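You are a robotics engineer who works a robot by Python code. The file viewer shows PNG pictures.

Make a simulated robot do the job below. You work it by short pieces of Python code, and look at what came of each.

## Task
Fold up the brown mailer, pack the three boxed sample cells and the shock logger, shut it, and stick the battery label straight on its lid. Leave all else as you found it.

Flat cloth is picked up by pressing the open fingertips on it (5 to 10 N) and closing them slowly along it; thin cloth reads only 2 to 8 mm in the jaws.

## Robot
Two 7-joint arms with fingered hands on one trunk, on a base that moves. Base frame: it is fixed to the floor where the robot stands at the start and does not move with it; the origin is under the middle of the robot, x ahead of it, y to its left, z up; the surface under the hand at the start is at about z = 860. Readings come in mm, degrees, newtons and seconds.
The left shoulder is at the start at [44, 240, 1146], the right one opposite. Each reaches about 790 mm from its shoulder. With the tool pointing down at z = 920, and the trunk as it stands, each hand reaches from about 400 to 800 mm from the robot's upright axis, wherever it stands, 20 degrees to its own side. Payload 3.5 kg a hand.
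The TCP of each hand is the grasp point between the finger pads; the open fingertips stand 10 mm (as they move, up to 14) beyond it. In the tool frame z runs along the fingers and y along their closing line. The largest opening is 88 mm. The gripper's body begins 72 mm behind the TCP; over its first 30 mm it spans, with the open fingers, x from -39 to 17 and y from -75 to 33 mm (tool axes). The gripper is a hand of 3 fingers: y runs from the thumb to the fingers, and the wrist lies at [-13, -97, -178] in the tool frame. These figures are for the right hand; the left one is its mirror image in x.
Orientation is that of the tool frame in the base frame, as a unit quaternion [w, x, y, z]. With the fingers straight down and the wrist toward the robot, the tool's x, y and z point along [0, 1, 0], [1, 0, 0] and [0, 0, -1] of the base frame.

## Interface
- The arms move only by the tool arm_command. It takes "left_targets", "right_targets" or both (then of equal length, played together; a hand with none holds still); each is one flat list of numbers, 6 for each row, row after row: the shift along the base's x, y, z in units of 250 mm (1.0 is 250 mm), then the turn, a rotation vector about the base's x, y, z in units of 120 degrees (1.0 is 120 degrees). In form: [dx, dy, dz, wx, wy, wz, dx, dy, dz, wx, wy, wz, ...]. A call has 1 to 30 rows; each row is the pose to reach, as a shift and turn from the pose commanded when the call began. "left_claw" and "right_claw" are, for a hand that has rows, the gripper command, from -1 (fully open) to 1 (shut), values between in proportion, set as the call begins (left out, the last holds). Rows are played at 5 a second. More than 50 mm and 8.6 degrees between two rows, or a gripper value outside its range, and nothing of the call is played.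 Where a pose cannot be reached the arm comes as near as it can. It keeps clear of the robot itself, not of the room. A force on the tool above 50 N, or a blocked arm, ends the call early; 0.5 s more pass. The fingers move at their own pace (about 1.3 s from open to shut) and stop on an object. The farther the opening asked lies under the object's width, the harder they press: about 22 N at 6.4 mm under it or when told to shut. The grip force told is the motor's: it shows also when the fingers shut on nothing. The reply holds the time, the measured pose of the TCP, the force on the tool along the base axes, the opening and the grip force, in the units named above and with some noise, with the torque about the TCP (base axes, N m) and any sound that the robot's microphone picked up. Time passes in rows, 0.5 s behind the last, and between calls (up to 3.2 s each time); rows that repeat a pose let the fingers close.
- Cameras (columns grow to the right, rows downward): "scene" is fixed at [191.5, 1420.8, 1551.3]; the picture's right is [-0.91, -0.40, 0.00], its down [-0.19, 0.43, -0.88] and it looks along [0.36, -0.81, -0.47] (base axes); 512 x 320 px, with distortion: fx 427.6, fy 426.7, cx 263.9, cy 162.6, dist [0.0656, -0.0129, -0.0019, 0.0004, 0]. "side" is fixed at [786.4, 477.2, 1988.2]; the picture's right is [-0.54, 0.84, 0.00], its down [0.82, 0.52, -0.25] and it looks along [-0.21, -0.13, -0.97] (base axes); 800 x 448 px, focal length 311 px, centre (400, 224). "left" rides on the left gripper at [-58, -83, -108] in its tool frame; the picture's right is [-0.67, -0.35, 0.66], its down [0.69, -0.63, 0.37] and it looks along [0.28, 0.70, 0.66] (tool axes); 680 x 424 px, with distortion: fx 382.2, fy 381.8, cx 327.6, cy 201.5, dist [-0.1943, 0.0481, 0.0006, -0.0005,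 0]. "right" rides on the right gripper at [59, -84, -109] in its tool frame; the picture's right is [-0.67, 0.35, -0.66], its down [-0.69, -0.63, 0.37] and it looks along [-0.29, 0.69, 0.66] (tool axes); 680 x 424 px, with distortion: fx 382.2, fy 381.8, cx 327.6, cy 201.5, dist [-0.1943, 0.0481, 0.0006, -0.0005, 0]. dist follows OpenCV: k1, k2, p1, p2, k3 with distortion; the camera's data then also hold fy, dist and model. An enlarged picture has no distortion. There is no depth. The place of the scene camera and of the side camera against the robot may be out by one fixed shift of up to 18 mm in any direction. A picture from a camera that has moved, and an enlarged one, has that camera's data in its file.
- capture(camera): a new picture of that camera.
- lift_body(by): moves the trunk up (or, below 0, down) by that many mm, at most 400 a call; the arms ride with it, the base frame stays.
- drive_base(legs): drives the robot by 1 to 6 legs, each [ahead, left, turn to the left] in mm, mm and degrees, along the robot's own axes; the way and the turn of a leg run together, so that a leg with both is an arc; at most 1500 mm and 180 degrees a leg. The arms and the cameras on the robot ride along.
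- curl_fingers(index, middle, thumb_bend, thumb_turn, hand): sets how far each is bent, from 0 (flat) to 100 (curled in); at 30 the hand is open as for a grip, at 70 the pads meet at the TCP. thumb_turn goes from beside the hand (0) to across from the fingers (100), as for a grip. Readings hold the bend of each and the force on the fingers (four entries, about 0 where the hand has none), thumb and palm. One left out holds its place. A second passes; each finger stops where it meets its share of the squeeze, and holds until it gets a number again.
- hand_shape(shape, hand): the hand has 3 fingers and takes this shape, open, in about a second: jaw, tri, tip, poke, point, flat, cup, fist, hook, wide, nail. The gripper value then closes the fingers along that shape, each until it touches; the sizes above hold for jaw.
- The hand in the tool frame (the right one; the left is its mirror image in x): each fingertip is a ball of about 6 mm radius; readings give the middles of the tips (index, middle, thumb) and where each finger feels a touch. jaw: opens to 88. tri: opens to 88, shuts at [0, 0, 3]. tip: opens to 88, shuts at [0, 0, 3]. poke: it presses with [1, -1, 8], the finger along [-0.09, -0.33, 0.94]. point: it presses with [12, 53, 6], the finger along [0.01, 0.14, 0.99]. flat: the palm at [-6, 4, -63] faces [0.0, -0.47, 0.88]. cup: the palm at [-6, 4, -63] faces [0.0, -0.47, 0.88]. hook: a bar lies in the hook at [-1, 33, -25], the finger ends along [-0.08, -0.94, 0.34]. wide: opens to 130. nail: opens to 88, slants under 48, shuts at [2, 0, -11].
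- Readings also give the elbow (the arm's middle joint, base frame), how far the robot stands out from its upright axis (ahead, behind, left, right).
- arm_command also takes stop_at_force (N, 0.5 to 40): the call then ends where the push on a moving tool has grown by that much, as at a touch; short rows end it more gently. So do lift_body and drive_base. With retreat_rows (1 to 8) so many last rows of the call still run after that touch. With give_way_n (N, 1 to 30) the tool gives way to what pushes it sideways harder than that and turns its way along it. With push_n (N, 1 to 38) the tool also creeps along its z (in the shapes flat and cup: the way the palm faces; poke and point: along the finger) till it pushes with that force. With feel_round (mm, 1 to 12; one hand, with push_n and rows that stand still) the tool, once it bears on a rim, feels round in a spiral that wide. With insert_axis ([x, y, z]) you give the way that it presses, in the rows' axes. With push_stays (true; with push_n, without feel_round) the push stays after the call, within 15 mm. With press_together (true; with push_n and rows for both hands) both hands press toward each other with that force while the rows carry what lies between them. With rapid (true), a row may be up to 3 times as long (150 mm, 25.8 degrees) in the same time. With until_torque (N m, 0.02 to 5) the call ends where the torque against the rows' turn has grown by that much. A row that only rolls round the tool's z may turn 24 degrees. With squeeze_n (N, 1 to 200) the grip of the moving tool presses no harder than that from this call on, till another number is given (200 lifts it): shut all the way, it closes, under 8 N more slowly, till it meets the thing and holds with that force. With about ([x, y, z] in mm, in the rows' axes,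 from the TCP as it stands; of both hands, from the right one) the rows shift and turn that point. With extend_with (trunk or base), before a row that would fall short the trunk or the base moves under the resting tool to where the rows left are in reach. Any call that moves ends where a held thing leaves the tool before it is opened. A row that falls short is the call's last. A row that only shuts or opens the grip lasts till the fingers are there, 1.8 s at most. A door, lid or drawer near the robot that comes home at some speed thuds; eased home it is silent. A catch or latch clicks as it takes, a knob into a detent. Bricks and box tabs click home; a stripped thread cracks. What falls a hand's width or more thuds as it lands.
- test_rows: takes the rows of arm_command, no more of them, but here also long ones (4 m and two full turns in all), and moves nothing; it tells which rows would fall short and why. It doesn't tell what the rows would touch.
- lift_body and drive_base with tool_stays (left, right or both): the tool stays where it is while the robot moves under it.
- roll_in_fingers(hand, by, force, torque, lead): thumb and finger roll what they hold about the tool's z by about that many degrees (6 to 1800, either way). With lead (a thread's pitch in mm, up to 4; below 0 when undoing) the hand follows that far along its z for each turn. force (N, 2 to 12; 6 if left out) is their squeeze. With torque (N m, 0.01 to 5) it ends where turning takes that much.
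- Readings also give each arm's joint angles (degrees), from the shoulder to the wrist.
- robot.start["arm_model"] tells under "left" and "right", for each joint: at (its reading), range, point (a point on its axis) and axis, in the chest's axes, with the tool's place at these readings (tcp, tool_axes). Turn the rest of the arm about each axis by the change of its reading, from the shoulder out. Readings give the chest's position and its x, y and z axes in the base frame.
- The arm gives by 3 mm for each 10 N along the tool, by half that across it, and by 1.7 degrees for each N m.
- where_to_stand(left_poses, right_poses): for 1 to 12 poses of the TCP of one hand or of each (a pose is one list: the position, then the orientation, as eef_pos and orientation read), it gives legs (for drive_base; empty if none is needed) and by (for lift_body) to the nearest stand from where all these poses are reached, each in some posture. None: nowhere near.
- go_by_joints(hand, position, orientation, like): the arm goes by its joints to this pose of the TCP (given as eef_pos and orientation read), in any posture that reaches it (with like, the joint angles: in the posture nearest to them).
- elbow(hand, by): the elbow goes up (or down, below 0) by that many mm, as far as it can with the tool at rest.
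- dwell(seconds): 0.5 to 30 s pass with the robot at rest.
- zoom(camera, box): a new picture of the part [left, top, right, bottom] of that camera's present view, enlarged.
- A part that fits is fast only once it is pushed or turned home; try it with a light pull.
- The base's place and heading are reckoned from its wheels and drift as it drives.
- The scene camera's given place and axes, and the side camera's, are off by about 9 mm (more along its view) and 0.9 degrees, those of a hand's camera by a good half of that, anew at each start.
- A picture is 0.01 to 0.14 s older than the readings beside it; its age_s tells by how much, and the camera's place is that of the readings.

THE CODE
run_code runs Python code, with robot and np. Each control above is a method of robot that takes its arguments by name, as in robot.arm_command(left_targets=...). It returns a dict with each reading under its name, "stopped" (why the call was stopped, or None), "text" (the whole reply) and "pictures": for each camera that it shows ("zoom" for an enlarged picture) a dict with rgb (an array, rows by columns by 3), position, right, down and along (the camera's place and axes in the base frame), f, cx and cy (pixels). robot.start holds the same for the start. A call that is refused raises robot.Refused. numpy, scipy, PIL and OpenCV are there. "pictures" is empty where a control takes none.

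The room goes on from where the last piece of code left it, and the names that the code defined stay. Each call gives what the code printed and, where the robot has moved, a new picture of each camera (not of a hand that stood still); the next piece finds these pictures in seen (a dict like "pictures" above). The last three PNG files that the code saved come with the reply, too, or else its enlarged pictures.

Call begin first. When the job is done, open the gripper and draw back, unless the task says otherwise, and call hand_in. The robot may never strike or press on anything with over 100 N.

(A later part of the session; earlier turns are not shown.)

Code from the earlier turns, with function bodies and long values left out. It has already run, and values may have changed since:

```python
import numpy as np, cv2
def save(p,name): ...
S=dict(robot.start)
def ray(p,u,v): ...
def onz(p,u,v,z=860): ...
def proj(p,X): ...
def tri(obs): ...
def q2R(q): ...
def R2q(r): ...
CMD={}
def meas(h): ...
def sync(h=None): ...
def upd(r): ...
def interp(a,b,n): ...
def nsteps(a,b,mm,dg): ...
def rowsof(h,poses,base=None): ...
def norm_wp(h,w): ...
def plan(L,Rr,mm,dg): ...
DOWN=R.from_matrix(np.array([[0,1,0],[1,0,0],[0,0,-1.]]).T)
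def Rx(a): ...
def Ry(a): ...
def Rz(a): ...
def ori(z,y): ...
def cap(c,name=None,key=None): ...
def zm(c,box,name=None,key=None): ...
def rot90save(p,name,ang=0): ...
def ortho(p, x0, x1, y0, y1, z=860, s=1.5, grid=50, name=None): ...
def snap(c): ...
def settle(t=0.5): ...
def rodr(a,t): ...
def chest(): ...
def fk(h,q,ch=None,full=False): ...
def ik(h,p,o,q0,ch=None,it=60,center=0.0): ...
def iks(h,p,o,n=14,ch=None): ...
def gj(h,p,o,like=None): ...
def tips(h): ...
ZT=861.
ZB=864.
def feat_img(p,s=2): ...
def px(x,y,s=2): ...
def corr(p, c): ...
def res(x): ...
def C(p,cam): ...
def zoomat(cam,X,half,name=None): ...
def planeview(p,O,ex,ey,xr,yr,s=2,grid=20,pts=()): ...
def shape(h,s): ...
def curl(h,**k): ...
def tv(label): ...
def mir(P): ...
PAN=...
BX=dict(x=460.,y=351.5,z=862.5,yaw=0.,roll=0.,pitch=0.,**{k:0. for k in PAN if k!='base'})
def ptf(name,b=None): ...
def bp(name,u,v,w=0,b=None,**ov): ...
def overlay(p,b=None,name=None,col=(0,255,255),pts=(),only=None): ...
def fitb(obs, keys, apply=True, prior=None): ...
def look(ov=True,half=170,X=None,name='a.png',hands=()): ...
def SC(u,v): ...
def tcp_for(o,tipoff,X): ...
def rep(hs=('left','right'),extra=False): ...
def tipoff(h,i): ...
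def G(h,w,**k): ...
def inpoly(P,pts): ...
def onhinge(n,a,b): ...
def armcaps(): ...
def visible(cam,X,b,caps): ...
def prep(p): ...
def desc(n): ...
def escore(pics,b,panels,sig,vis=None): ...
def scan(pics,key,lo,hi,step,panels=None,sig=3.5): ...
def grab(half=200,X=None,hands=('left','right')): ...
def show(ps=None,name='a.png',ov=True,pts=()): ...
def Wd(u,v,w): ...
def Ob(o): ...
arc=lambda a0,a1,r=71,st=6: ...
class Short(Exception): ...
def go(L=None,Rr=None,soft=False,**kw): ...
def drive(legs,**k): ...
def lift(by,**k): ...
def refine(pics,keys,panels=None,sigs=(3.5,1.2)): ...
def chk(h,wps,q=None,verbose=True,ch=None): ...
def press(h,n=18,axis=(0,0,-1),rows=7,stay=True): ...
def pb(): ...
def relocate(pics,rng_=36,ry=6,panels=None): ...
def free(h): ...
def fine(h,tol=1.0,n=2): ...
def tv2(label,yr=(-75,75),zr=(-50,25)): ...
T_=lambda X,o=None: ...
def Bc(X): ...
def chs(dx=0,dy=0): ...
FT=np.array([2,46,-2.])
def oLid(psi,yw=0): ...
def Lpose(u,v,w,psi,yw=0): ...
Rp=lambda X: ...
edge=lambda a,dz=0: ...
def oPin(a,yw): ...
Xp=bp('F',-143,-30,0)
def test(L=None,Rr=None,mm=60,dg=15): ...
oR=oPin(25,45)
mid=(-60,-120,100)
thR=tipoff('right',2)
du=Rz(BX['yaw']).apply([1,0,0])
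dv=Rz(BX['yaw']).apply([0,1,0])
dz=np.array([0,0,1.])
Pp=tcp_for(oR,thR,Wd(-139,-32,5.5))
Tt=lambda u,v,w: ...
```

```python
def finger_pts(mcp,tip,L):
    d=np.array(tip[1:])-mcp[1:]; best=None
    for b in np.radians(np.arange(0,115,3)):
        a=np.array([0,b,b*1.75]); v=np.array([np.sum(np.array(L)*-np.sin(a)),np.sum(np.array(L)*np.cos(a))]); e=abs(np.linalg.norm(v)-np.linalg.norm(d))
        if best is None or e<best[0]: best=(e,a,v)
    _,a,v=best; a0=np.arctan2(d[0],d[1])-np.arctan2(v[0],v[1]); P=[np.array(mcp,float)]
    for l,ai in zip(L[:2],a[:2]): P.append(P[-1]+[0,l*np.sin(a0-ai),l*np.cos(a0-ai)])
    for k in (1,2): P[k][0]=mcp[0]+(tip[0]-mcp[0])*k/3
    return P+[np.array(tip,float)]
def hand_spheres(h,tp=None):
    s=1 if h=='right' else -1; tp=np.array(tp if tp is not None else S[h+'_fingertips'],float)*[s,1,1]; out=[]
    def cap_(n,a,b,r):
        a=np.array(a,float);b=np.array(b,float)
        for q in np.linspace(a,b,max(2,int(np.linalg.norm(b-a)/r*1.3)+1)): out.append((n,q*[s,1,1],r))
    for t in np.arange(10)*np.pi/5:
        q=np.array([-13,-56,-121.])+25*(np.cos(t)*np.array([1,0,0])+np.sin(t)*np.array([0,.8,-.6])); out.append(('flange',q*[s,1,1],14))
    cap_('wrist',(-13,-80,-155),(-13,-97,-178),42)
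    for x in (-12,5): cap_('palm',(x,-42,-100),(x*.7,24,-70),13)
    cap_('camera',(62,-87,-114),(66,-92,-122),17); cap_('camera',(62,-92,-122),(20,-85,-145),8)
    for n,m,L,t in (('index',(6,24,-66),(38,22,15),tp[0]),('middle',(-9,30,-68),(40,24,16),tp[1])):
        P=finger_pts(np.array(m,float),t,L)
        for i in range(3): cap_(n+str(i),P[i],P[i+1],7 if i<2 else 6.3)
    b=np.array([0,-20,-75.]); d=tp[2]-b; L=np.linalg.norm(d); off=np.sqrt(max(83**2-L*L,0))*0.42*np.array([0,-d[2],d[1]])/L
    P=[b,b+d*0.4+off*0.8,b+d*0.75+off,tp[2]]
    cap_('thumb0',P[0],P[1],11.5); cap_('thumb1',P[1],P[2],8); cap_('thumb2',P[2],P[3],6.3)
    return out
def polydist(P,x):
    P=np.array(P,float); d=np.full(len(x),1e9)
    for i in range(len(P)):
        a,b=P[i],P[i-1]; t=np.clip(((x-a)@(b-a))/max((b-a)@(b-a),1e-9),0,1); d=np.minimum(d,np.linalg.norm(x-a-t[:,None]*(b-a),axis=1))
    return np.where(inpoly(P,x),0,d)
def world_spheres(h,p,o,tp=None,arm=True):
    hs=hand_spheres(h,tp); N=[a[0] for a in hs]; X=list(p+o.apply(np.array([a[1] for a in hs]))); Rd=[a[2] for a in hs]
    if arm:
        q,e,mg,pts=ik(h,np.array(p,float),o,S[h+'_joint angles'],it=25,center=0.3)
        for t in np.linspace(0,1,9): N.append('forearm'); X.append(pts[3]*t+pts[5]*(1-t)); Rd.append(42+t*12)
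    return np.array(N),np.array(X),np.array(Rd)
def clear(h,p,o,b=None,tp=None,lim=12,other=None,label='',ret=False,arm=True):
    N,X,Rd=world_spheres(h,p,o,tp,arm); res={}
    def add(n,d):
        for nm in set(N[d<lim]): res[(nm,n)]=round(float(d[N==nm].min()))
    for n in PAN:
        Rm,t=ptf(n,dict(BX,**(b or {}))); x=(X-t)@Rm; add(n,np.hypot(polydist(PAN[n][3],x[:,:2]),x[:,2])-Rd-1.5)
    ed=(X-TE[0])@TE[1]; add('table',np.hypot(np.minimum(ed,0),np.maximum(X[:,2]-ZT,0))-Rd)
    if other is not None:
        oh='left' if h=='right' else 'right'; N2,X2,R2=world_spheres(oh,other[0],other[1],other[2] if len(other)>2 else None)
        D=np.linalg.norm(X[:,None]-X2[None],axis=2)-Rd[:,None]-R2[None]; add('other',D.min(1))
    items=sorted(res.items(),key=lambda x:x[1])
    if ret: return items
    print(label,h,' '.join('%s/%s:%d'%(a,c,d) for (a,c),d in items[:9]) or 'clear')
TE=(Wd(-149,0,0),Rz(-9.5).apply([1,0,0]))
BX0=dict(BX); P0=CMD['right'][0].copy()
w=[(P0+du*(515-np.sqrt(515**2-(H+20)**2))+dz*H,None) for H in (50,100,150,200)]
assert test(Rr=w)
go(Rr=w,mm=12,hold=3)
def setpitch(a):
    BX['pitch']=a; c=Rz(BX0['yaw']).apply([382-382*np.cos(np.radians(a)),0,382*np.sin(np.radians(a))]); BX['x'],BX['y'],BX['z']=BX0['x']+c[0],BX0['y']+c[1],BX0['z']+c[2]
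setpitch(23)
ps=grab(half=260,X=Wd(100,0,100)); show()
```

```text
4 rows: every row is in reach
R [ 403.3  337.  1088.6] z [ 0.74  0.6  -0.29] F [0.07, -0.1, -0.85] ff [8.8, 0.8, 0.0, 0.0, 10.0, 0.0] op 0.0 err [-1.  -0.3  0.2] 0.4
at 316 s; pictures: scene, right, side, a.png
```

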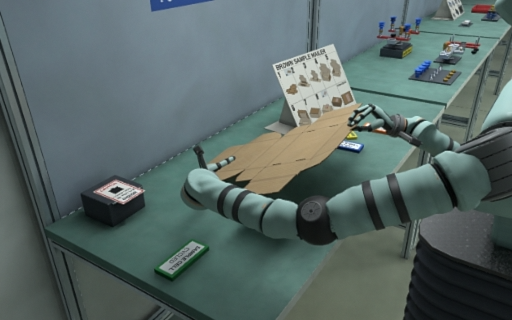

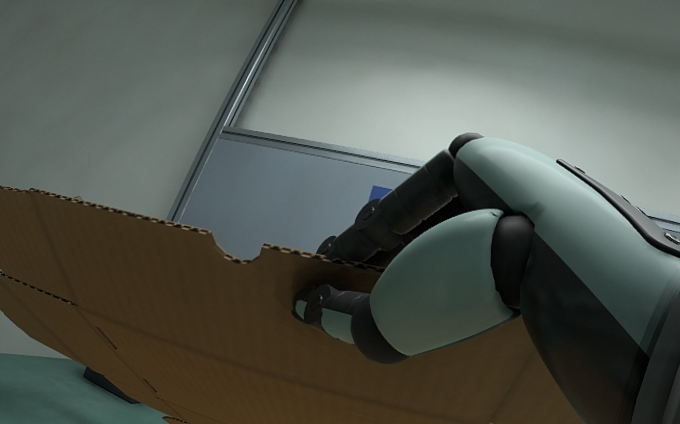

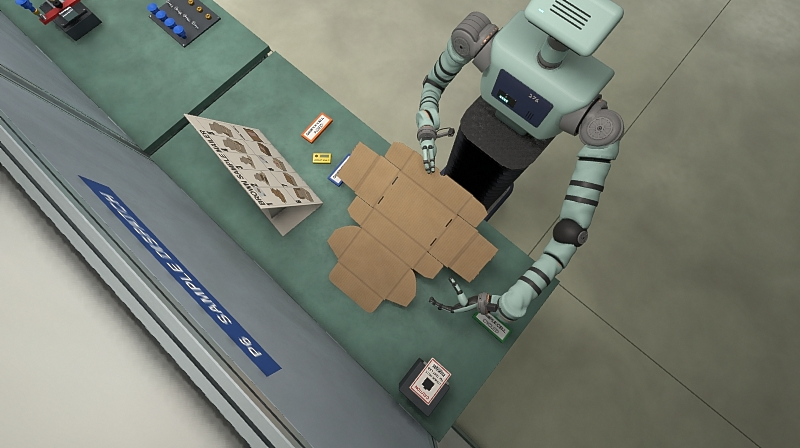

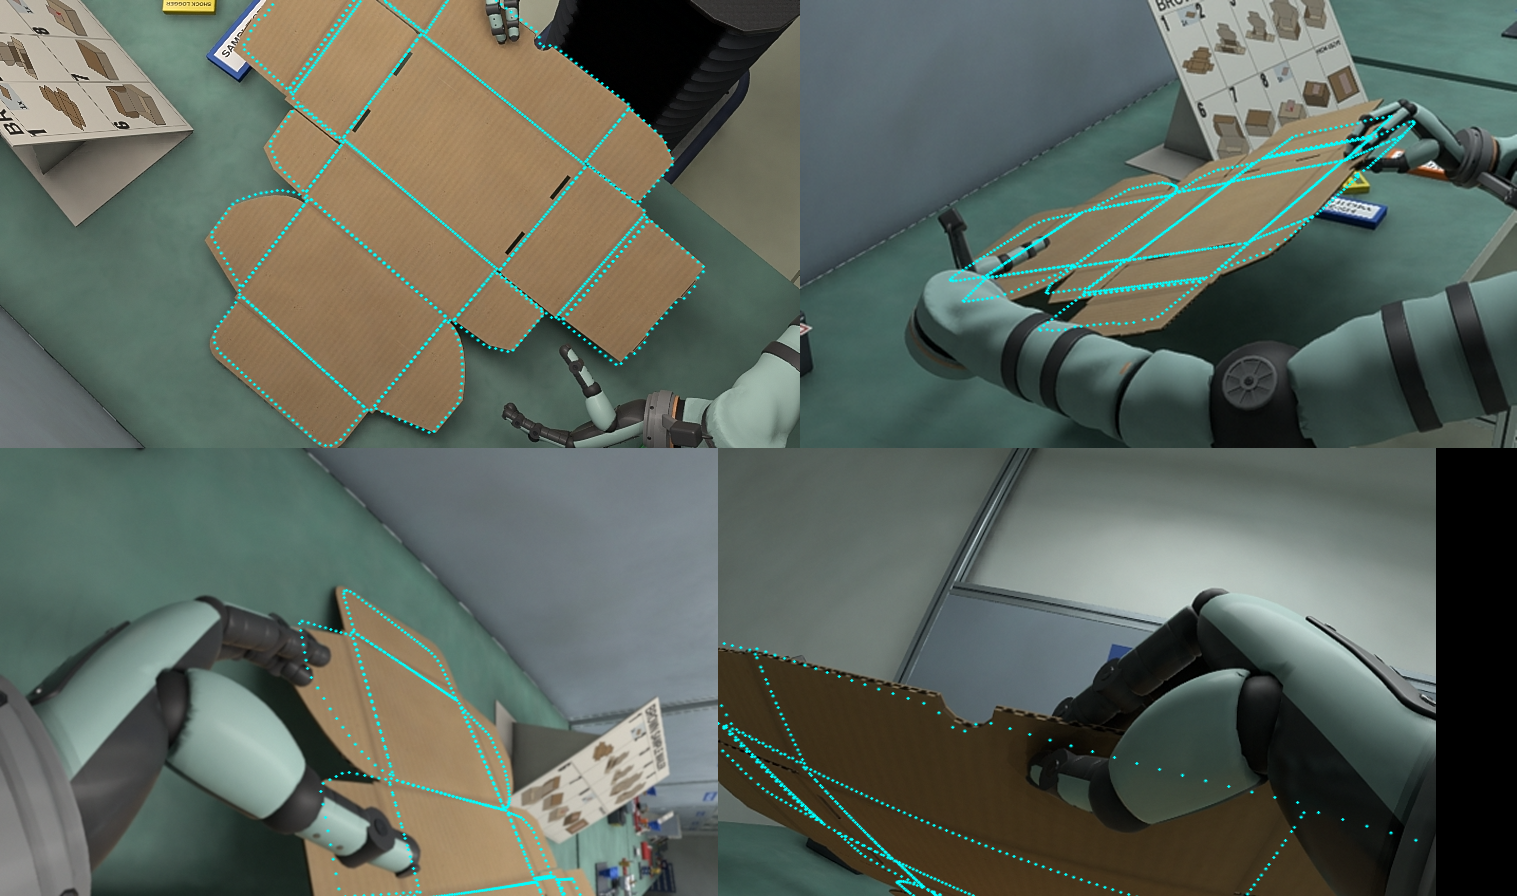

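```python
BX['roll']=-3
for _ in range(2): refine(ps,['x','y','z','yaw','roll','pitch','F','B','Lid','T','SL','SR'])
pb(); show()
def Wd(u,v,w,b=None):
    b=b or FR; return Rz(b['yaw']).apply([u,v,0])+[b['x'],b['y'],ZB+w]
def Ob(o): return Rz(FR['yaw'])*o
def Bc(X): return (Rz(-FR['yaw']).apply(np.array(X)-Wd(0,0,0))).round(1)
FR=dict(BX0)
print([Bc(bp('DL',u,v)) for u,v in((195,161),(223,179),(275,179),(223,130))])
for psi,yw in((45,0),(45,15),(35,15)):
  for v in (215,170,132):
    p,o=Lpose(228,v,24,psi,yw); clear('left',p,o,label=str((psi,yw,v)))
  chk('left',[Lpose(228,230,60,psi,yw),Lpose(228,215,24,psi,yw),Lpose(228,132,24,psi,yw)])
```

```text
{'x': 528.0, 'y': 351.5, 'z': 1014.6, 'yaw': -8.5, 'roll': -3.4, 'pitch': 24.8, 'F': 10.7, 'B': 1.0, 'Lid': 2.8, 'T': -0.7, 'SL': -0.2, 'SR': -0.4}
[array([207.2, 164.3,  63.6]), array([232.7, 182.7,  52.5]), array([281.2, 183.4,  33.9]), array([234.4, 133.8,  55.2])]
(45, 0, 215) left middle2/table:9 middle1/table:9 forearm/IL:10 middle0/table:10
(45, 0, 170) left forearm/IL:-19 thumb1/BL:2 thumb2/BL:3 middle2/table:9 middle1/table:9 middle0/table:10
(45, 0, 132) left forearm/IL:-34 thumb0/BL:-4 wrist/IL:-4 thumb1/BL:-2 thumb2/BL:0 thumb2/B:6 index0/DL:7 middle2/table:9 middle1/table:9
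chk left FAIL at wp 0 [724. 549. 958.] e 29 [ 65.  28. -23.  18. 133. -77.  59.]
(45, 15, 215) left middle0/table:4 middle1/table:4 forearm/IL:8 middle2/table:8
(45, 15, 170) left forearm/IL:-23 thumb1/BL:-2 thumb2/BL:-1 wrist/IL:-1 middle0/table:4 middle1/table:4 middle2/table:8
(45, 15, 132) left forearm/IL:-37 wrist/IL:-20 thumb1/BL:-9 thumb0/BL:-8 thumb2/BL:-3 middle0/table:4 middle1/table:4 thumb2/B:7 middle2/table:8
chk left FAIL at wp 0 [725. 550. 958.] e 6 [ 68.  24. -11.   2. 135. -73.  49.]
(35, 15, 215) left middle0/table:5 middle1/table:5 forearm/IL:6 middle2/table:8
(35, 15, 170) left forearm/IL:-24 wrist/IL:-4 middle0/table:5 middle1/table:5 middle2/table:8
(35, 15, 132) left forearm/IL:-41 wrist/IL:-26 thumb0/BL:-2 thumb1/BL:2 middle0/table:5 middle1/table:5 middle2/table:8 thumb2/BL:12
chk left FAIL at wp 0 [731. 549. 963.] e 12 [ 61.  28. -18.  24. 128. -69.  74.]
at 316 s; pictures: a.png
```

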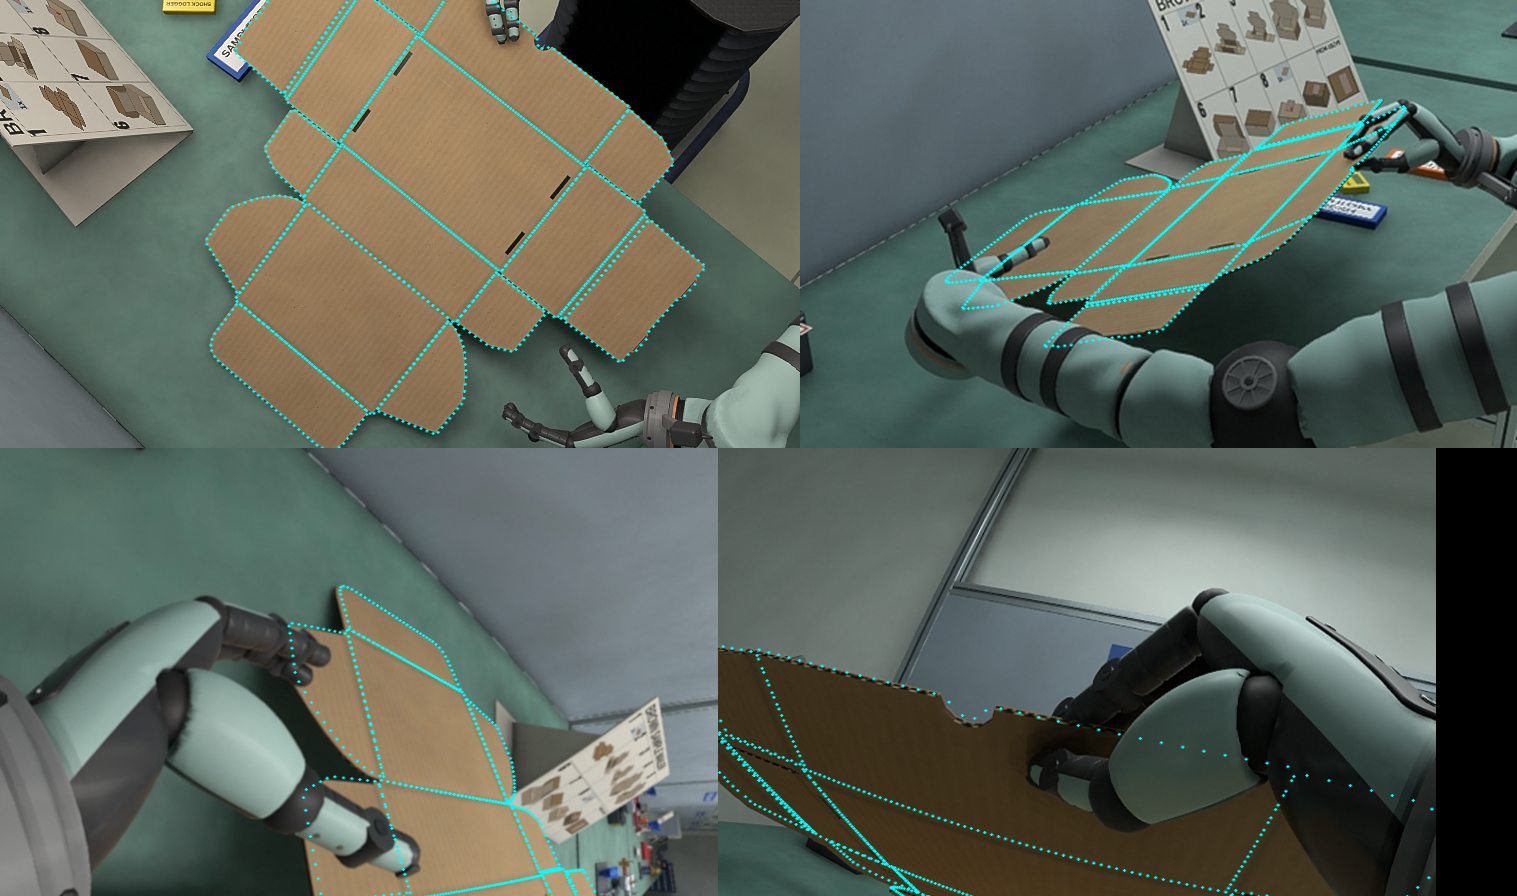

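```python
def chs(dx=0,dy=0,dth=0):
    c,Cm=chest(); x,y,hd=S['robot x, y, heading']; b=np.array([x,y,0]); Q=Rz(dth).as_matrix()
    return b+Rz(hd).apply([dx,dy,0])+Q@(c-b),Q@Cm
def oLid(psi,yw=0,pt=0): return Ob(Ry(-psi)*Rz(yw)*Rx(pt)*ori([0,-1,0],[0,0,-1]))
def Lpose(u,v,w,psi,yw=0,pt=0): o=oLid(psi,yw,pt); return (tcp_for(o,FT,Wd(u,v,w)),o)
print(oLid(0,0,20).as_matrix()[:,2])
_chest=chest
for dth in (0,-15):
    chv=chs(0,0,dth); chest=lambda: chv
    for psi,yw,pt,u,v,w in((25,10,15,232,150,24),(25,20,25,225,150,22),(15,20,20,225,150,20),(25,30,25,215,145,24)):
        p,o=Lpose(u,v,w,psi,yw,pt); q,e,mg,pts=ik('left',p,o,S['left_joint angles'],center=0.3)
        clear('left',p,o,label=str((dth,psi,yw,pt,u,v,w,'e',round(e),q.round().tolist())),lim=20)
    q,e,mg,pts=ik('right',*meas('right'),S['right_joint angles'],center=0.3); print('right',q.round(),e)
    chest=_chest
```

```text
[-0.14894385 -0.92781353 -0.34202014]
(0, 25, 10, 15, 232, 150, 24, 'e', 10, [75.0, 18.0, -45.0, 9.0, 125.0, -60.0, 89.0]) left forearm/IL:-2 index0/DL:7 index1/DL:10 middle1/table:10 middle2/table:11 middle0/table:16 index2/DL:17 index2/table:20
(0, 25, 20, 25, 225, 150, 22, 'e', 0, [71.0, 29.0, -63.0, 41.0, 103.0, -44.0, 130.0]) left palm/BL:0 forearm/IL:9 middle2/table:10 middle1/table:10 flange/BL:11 flange/SL:11 flange/ML:11 flange/IL:11 thumb0/BL:13
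(0, 15, 20, 20, 225, 150, 20, 'e', 15, [80.0, 13.0, -51.0, 2.0, 122.0, -62.0, 107.0]) left middle1/table:8 middle2/table:9 palm/BL:13 index0/DL:14 index2/table:14 middle0/table:15 index1/DL:17 index1/table:17 forearm/IL:18
(0, 25, 30, 25, 215, 145, 24, 'e', 0, [73.0, 35.0, -75.0, 54.0, 92.0, -33.0, 156.0]) left palm/BL:-12 flange/SL:-5 flange/ML:-3 flange/BL:-1 flange/IL:0 thumb0/BL:3 wrist/SL:7 wrist/ML:7 wrist/IL:7
right [  4.  21. -19. 134.  33. -18.  19.] 8.981109668145712e-05
(-15, 25, 10, 15, 232, 150, 24, 'e', 0, [52.0, 52.0, -46.0, 58.0, 115.0, -48.0, 113.0]) left index0/DL:7 index1/DL:10 middle1/table:10 middle2/table:11 middle0/table:16 index2/DL:17 forearm/IL:19 index2/table:20
(-15, 25, 20, 25, 225, 150, 22, 'e', 0, [62.0, 59.0, -69.0, 71.0, 94.0, -34.0, 152.0]) left palm/BL:0 middle2/table:10 middle1/table:10 flange/BL:11 flange/SL:11 flange/ML:11 flange/IL:11 thumb0/BL:13 index0/DL:13
(-15, 15, 20, 20, 225, 150, 20, 'e', 0, [60.0, 55.0, -61.0, 60.0, 113.0, -47.0, 138.0]) left middle1/table:8 middle2/table:9 palm/BL:13 index0/DL:14 index2/table:14 middle0/table:15 index1/DL:17 index1/table:17
(-15, 25, 30, 25, 215, 145, 24, 'e', 0, [36.0, 19.0, 8.0, 77.0, 54.0, -80.0, 151.0]) left forearm/IL:-37 palm/BL:-12 flange/SL:-5 flange/ML:-3 flange/BL:-1 flange/IL:0 thumb0/BL:3 wrist/SL:7 wrist/ML:7
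right [ 20.  19. -33. 122.  36. -15.  19.] 2.8400721560393398e-05
at 316 s; pictures: none, as the robot has not moved
```

```python
keepR=CMD['right']
drive([[0,0,-15]],tool_stays='both'); rep(extra=True)
w=[Lpose(232,225,80,25,10,15),Lpose(232,215,25,25,10,15),Lpose(232,150,24,25,10,15)]
assert chk('left',w) and test(L=w)
go(L=w[:1]); sync('left'); go(L=w[1:2],mm=15); fine('left'); print(Bc(tips('left')),Bc(S['left_elbow']))
ps=grab(half=220,X=Wd(150,100,60)); refine(ps,['x','y','z','yaw','roll','pitch'],sigs=(1.2,)); pb(); show()
clear('left',*w[2],lim=20)
```

```text
base [0.9, 472.8, -24.9] None
L [ 696.8  556.4 1011.2] z [-0.16 -0.99  0.01] F [-0.2, -0.1, 0.0] ff [0.0, 0.1, 0.0, 0.1, 0.0, 0.1] op 79.6 err [0. 0. 0.] 0.0 
   g 0.1 bend [32.0, 30.0, 35.0, 97.0] tips [[739.4, 547.1, 987.5], [731.7, 547.7, 976.0], [656.2, 562.1, 1039.3]] J [31.5, 60.0, -18.9, 67.8, 141.6, -54.2, 60.7] touch None
R [ 404.4  337.1 1087.2] z [ 0.74  0.6  -0.3 ] F [-0.2, -0.8, -0.4] ff [9.9, 0.7, 0.1, 0.0, 11.2, 0.1] op 0.0 err [0. 0. 0.] 0.0 
   g 12.3 bend [71.0, 71.0, 65.0, 100.0] tips [[404.7, 340.8, 1087.4], [411.0, 331.5, 1084.2], [401.7, 339.0, 1077.3]] J [18.9, 18.5, -32.1, 122.7, 38.5, -15.7, 15.6] touch None
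chk left ok (31, 0, [34.0, 60.0, -21.0, 67.0, 133.0, -54.0, 75.0]) end [ 49.  48. -36.  58. 107. -53. 116.] elbow [ 411.  748. 1077.]
6 rows: every row is in reach
L [740.1 528.9 986.4] z [ 0.1  -0.98 -0.16] F [-0.2, 0.0, 0.3] ff [0.0, 0.0, 0.0, 0.1, 0.1, 0.1] op 79.6 err [-2.  -1.1  0.8] 0.3 
L [741.1 521.5 929. ] z [ 0.11 -0.98 -0.17] F [-0.1, -0.5, 0.6] ff [0.1, 0.0, 0.1, 0.0, 0.1, 0.0] op 79.6 err [ 0.6  1.4 -1.6] 0.4 
L [740.3 520.8 931.1] z [ 0.11 -0.98 -0.17] F [-0.51, 0.19, 0.13] ff [0.1, 0.0, 0.1, 0.0, 0.0, 0.0] op 79.6 err [-0.2  0.7  0.5] 0.5 
[[240.1 213.9  24.7]
 [228.  211.   18.7]
 [199.3 188.4 111.4]] [-150.6  408.6  244.7]
{'x': 529.0, 'y': 345.9, 'z': 1020.2, 'yaw': -7.6, 'roll': -5.6, 'pitch': 22.9, 'F': 10.7, 'B': 1.0, 'Lid': 2.8, 'T': -0.7, 'SL': -0.2, 'SR': -0.4}
 left middle1/table:10 middle2/table:11 index0/DL:13 index1/DL:16 middle0/table:16 index2/table:20
at 327 s; pictures: scene, left, side, a.png
```

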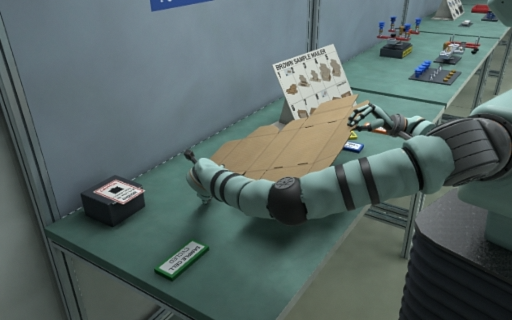

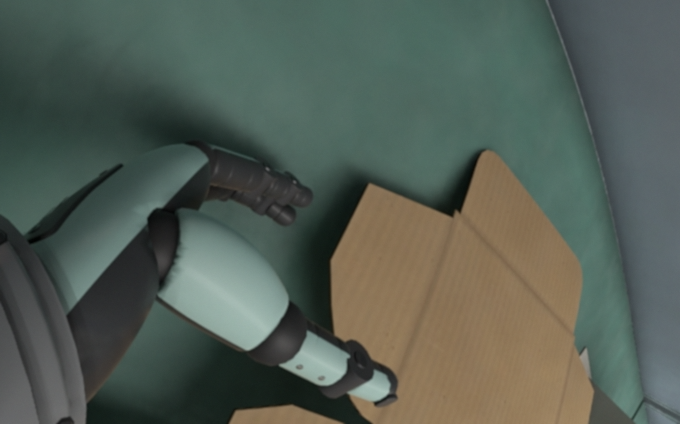

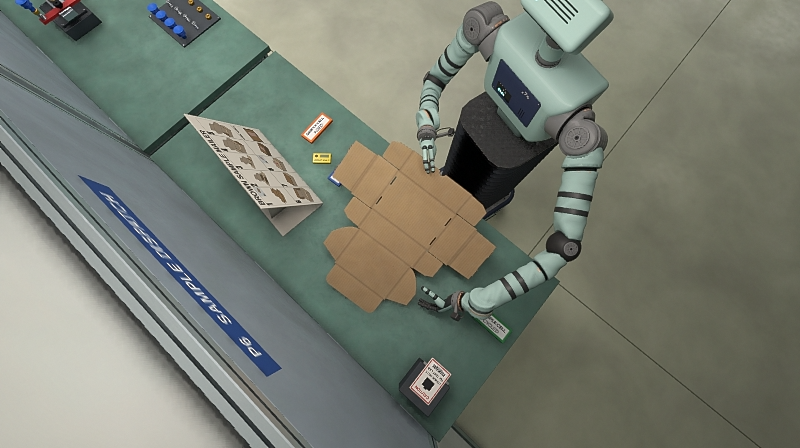

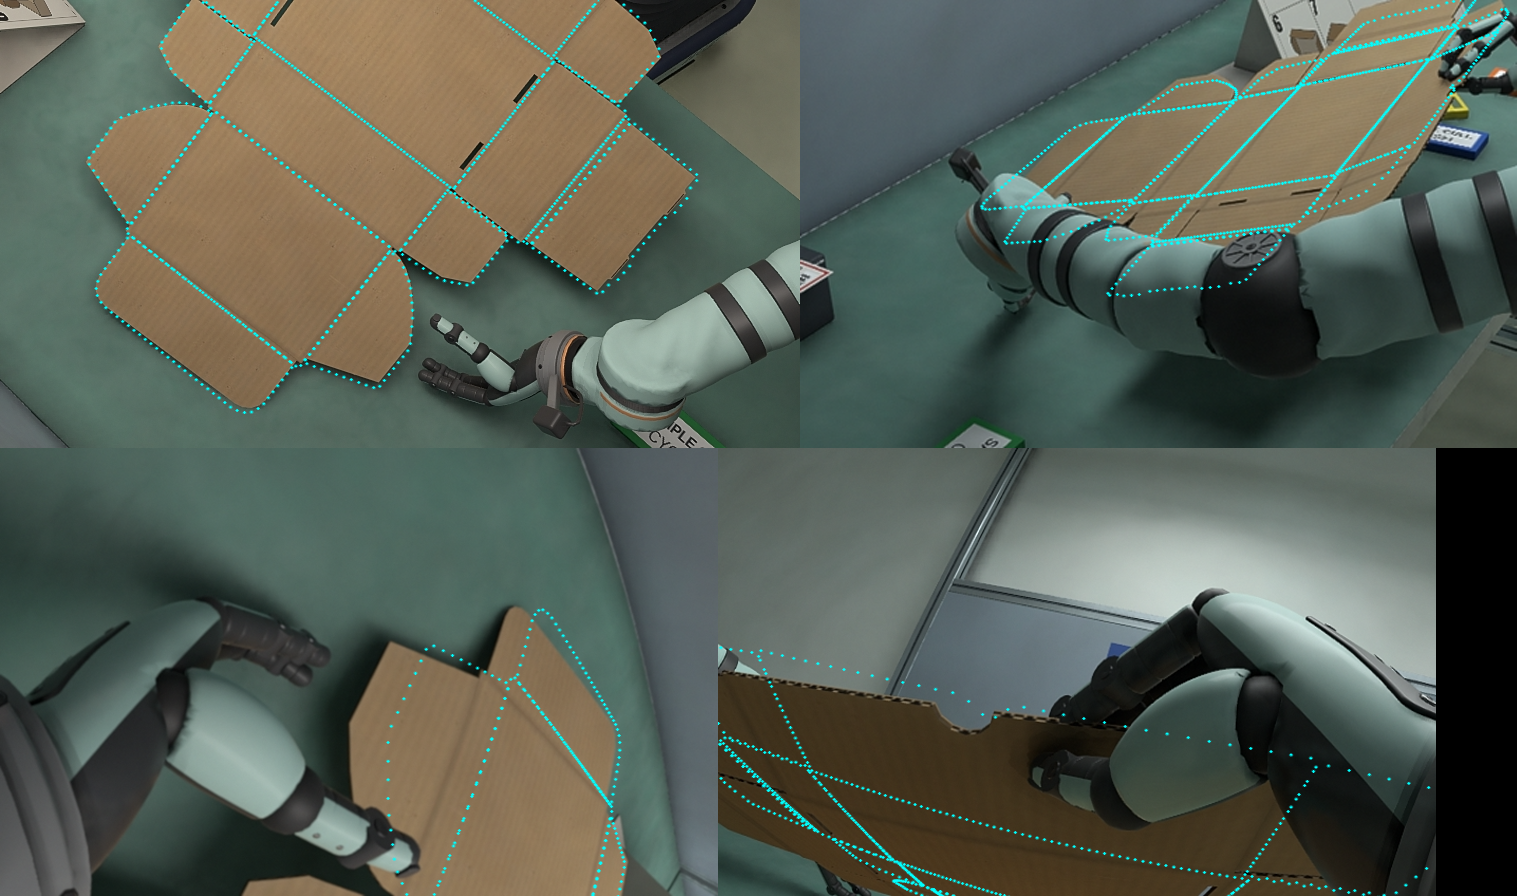

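```python
sd,sc,cl,cr=ps
obs=[(cl,'DL',275,179,369,184),(cl,'DL',223,179,331,260),(cl,'DL',300,107.5,454,216),
(sd,'DL',275,179,378,381),(sd,'DL',223,179,410,344),(sd,'IL',71,284.5,597,291),(sd,'IL',-71,284.5,693,178),(sd,'DR',275,-179,88,162),(sd,'DR',223,-179,118,118),
(cr,'F',-157,10,205,241),(cr,'F',-157,-10,260,250)]
fitb(obs,['x','y','z','yaw','roll','pitch','F'])
refine(ps,['x','y','z','yaw','roll','pitch','F','B','Lid','T'],sigs=(1.2,)); pb(); show()
print([Bc(bp('DL',u,v)) for u,v in((195,161),(223,179),(275,179),(223,130))],[Bc(bp('T',382,v)) for v in (82,-82)],Bc(bp('IL',71,284)))
clear('left',*w[2],lim=20)
```

```text
{'x': 527.7, 'y': 350.3, 'z': 1007.6, 'yaw': -8.5, 'roll': -10.8, 'pitch': 23.2, 'F': 17.5} res [ 1.   0.8  0.7 -0.6 -0.9  4.5  0.9  1.5  1.1 -1.2 -1.5  0.2  0.8  0.7
 -0.1  0.7  0.3  3.1  3.2  1.6 -3.3 -1.1]
{'x': 528.1, 'y': 349.3, 'z': 1013.2, 'yaw': -8.3, 'roll': -10.6, 'pitch': 22.6, 'F': 12.9, 'B': 1.0, 'Lid': 1.8, 'T': 0.3, 'SL': -0.2, 'SR': -0.4}
[array([202.4, 160.6,  49.9]), array([227.2, 178.9,  37.3]), array([276.1, 180. ,  19.7]), array([231.3, 130.8,  45.6])] [array([3.851e+02, 8.730e+01, 2.000e-01]), array([399. , -73.7,  28.2])] [ 76.1 279.   73. ]
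 left index1/DL:-4 index0/DL:-4 index2/DL:3 middle0/DL:10 middle1/table:10 middle1/DL:11 middle2/table:11 middle0/table:16 middle2/DL:17
at 327 s; pictures: a.png
```

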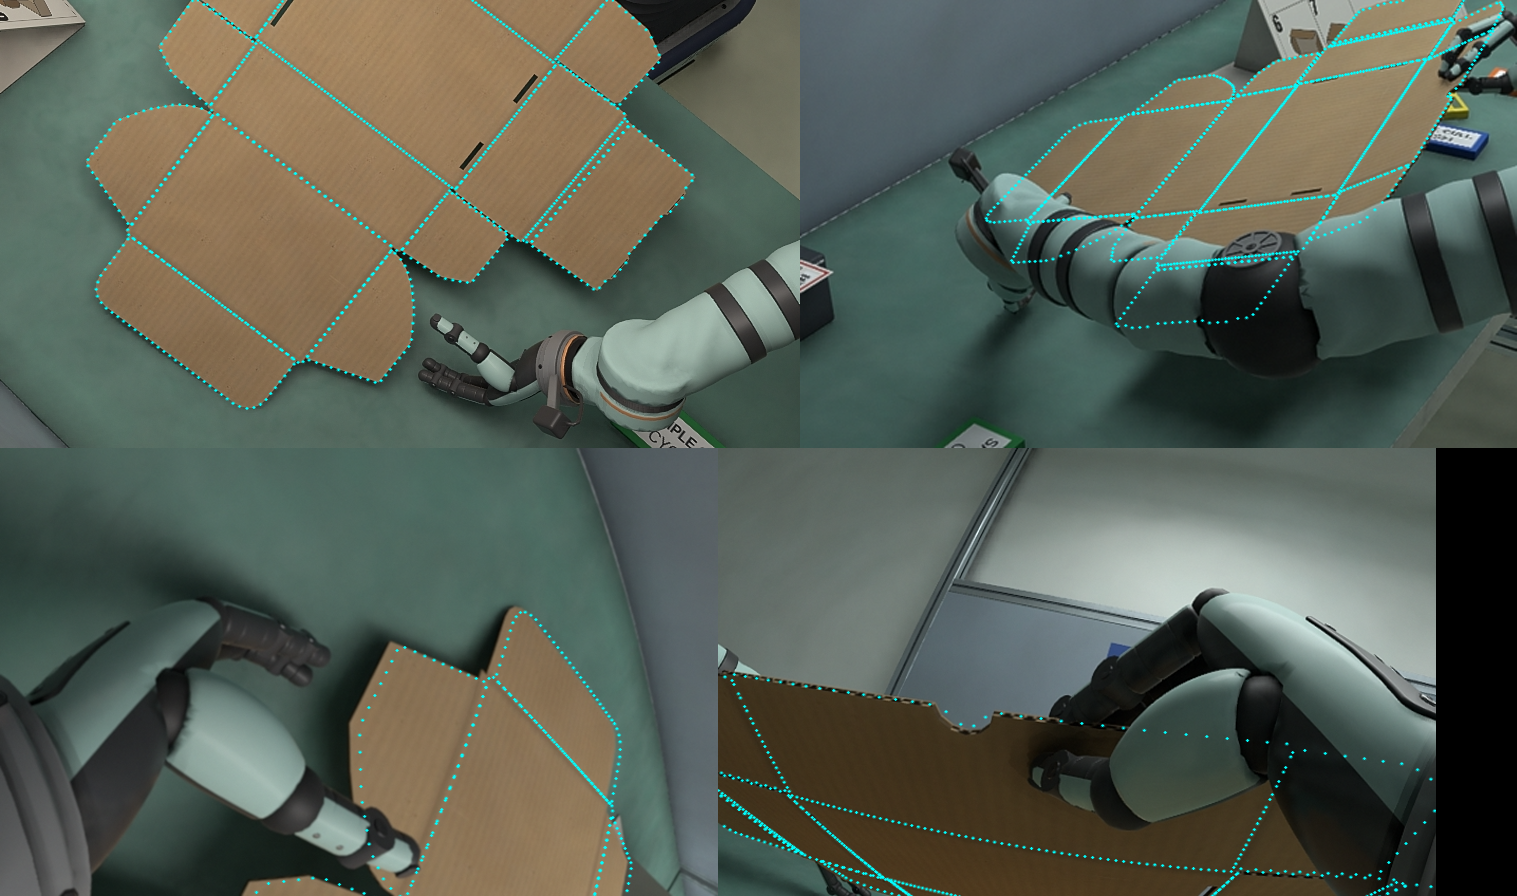

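```python
w=[Lpose(215,205,18,22,10,12),Lpose(215,160,18,22,10,12),Lpose(217,142,28,25,10,12)]
for p,o in w: clear('left',p,o,lim=10)
assert chk('left',w)
go(L=w,mm=10,hold=2); print(Bc(tips('left')))
go(L=Lpose(220,135,52,30,8,10),mm=8,hold=3)
ps=grab(half=260,X=Wd(100,50,60)); show(ov=False)
```

```text
left middle1/table:4 middle2/table:5 middle0/table:9
 left middle1/table:4 middle2/table:5 middle0/table:9 index1/DL:10
 left index1/DL:-2 index0/DL:-2 index2/DL:6
chk left ok (37, 0, [46.0, 56.0, -42.0, 57.0, 127.0, -54.0, 105.0]) end [ 48.  52. -42.  63. 114. -47. 114.] elbow [ 408.  766. 1086.]
L [713.3 452.5 934.6] z [ 0.09 -0.99 -0.12] F [-0.63, -0.17, -0.15] ff [0.0, 0.0, 0.1, 0.1, 0.0, 0.0] op 79.6 err [-0.5 -0.3  0.5] 0.2 
[[225.1 139.4  28. ]
 [213.  136.5  22. ]
 [182.6 119.5 115.3]]
L [709.2 445.8 955.6] z [ 0.05 -1.   -0.09] F [-0.1, -0.17, -0.19] ff [0.2, 0.0, 0.1, 0.1, 0.0, 0.1] op 79.6 err [-2.4 -1.7 -1. ] 0.3
at 333 s; pictures: scene, left, side, a.png
```

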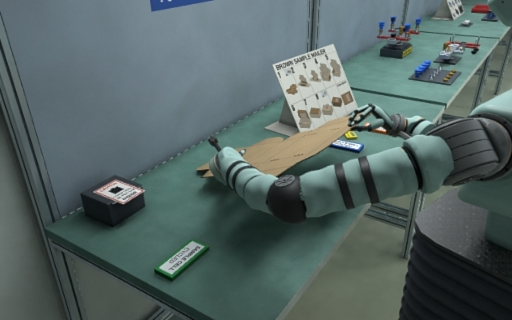

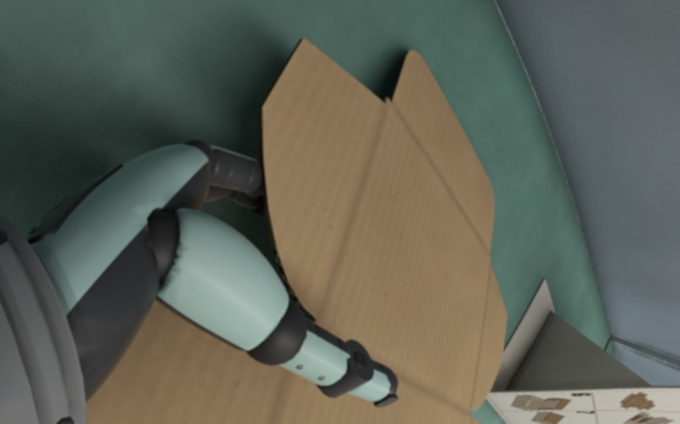

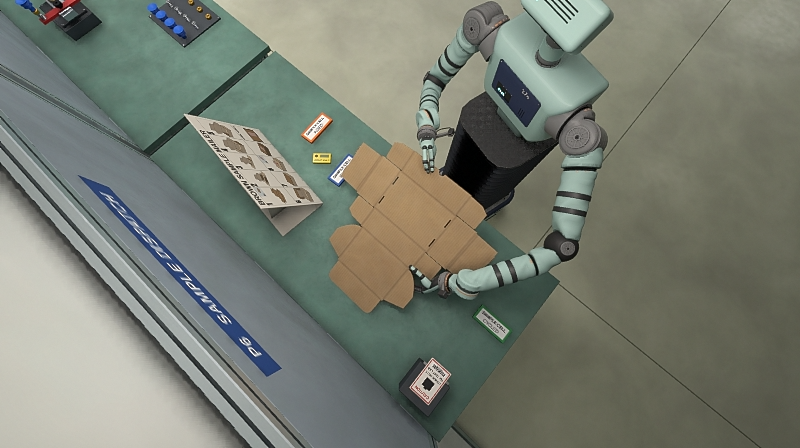

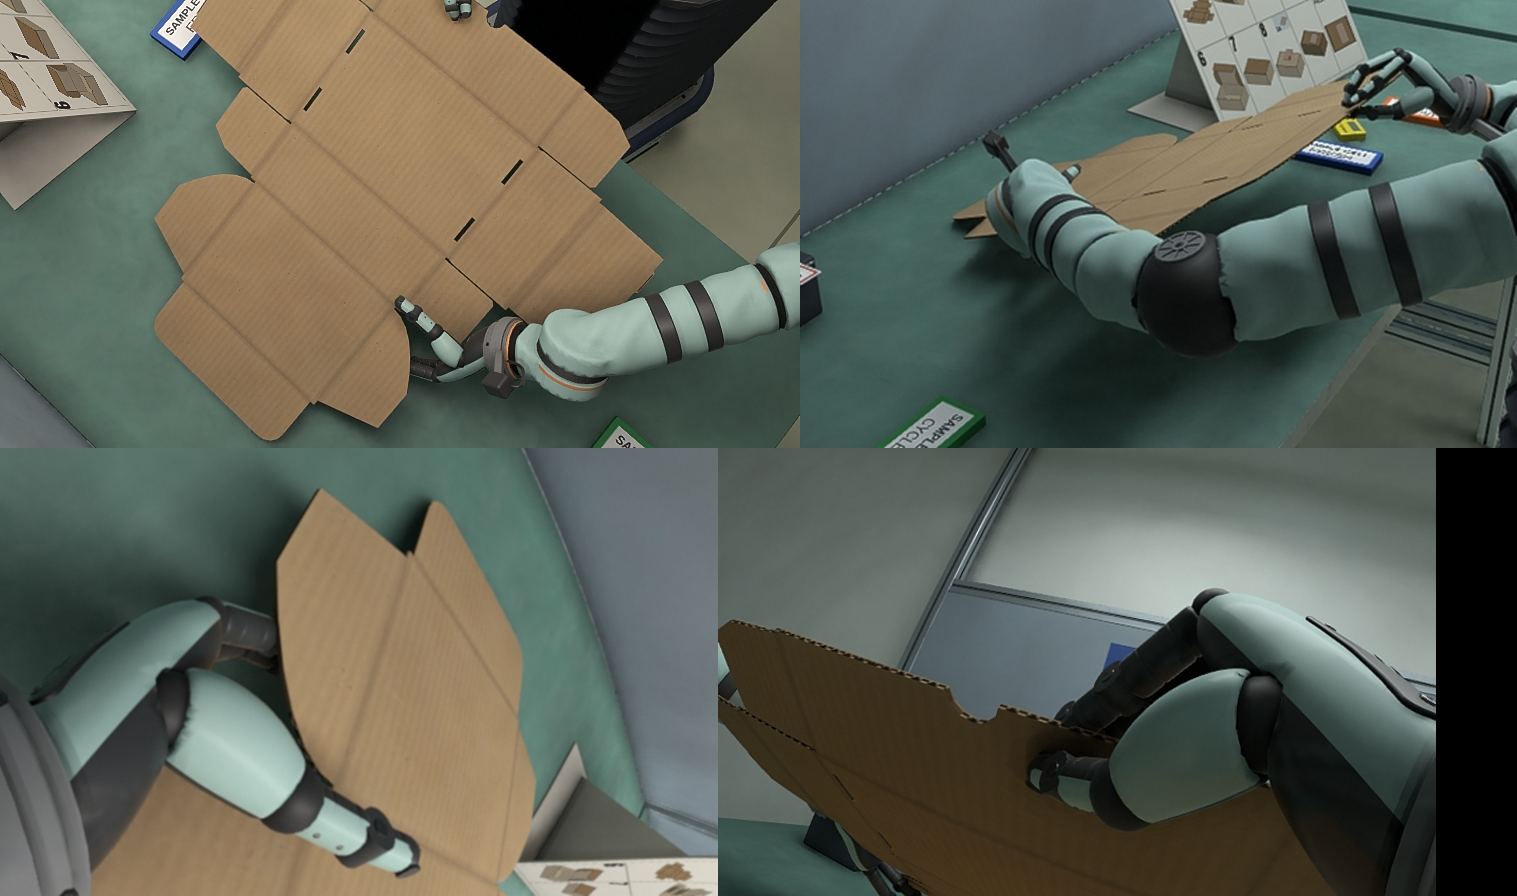

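```python
wr=[(P0+du*(515-np.sqrt(515**2-(H+20)**2)-25*(1-H/200))+dz*H,oR) for H in (150,100,50)]+[(P0-du*25-dz*4,oR)]
wl=[Lpose(220-12*t,135-3*t,52-12*t,30+3*t,8,10-3*t) for t in (.25,.5,.75,1)]
assert test(L=wl,Rr=wr)
go(L=wl,Rr=wr,mm=12,hold=3)
BX.update(BX0); BX['x'],BX['y']=Wd(-25,0,0)[:2]; BX.update(pitch=-6,z=874,F=12,roll=3)
ps=grab(half=260,X=Wd(60,0,30)); relocate(ps[:2],21,4); refine(ps,['x','y','z','yaw','roll','pitch','F','B','Lid','T','DL']); pb(); show()
```

```text
4 rows: every row is in reach
L [696.4 448.7 944.2] z [ 0.03 -1.   -0.03] F [-0.49, 0.34, -0.86] ff [0.5, 0.1, 0.0, 0.0, 0.0, 0.0] op 79.0 err [-0.7 -0.5  0.5] 0.6 
R [330.6 349.6 883.6] z [ 0.75  0.6  -0.3 ] F [0.39, -0.47, -0.22] ff [7.8, 4.0, 0.0, 0.0, 11.4, 0.0] op 0.1 err [-0.3  0.5 -0.8] 0.1 
{'x': 472.6, 'y': 350.0, 'z': 883.7, 'yaw': -13.0, 'roll': 2.4, 'pitch': -6.3, 'F': 12.8, 'B': 3.0, 'T': 2.3, 'DL': 2.6}
at 341 s; pictures: scene, right, left, side, a.png
```

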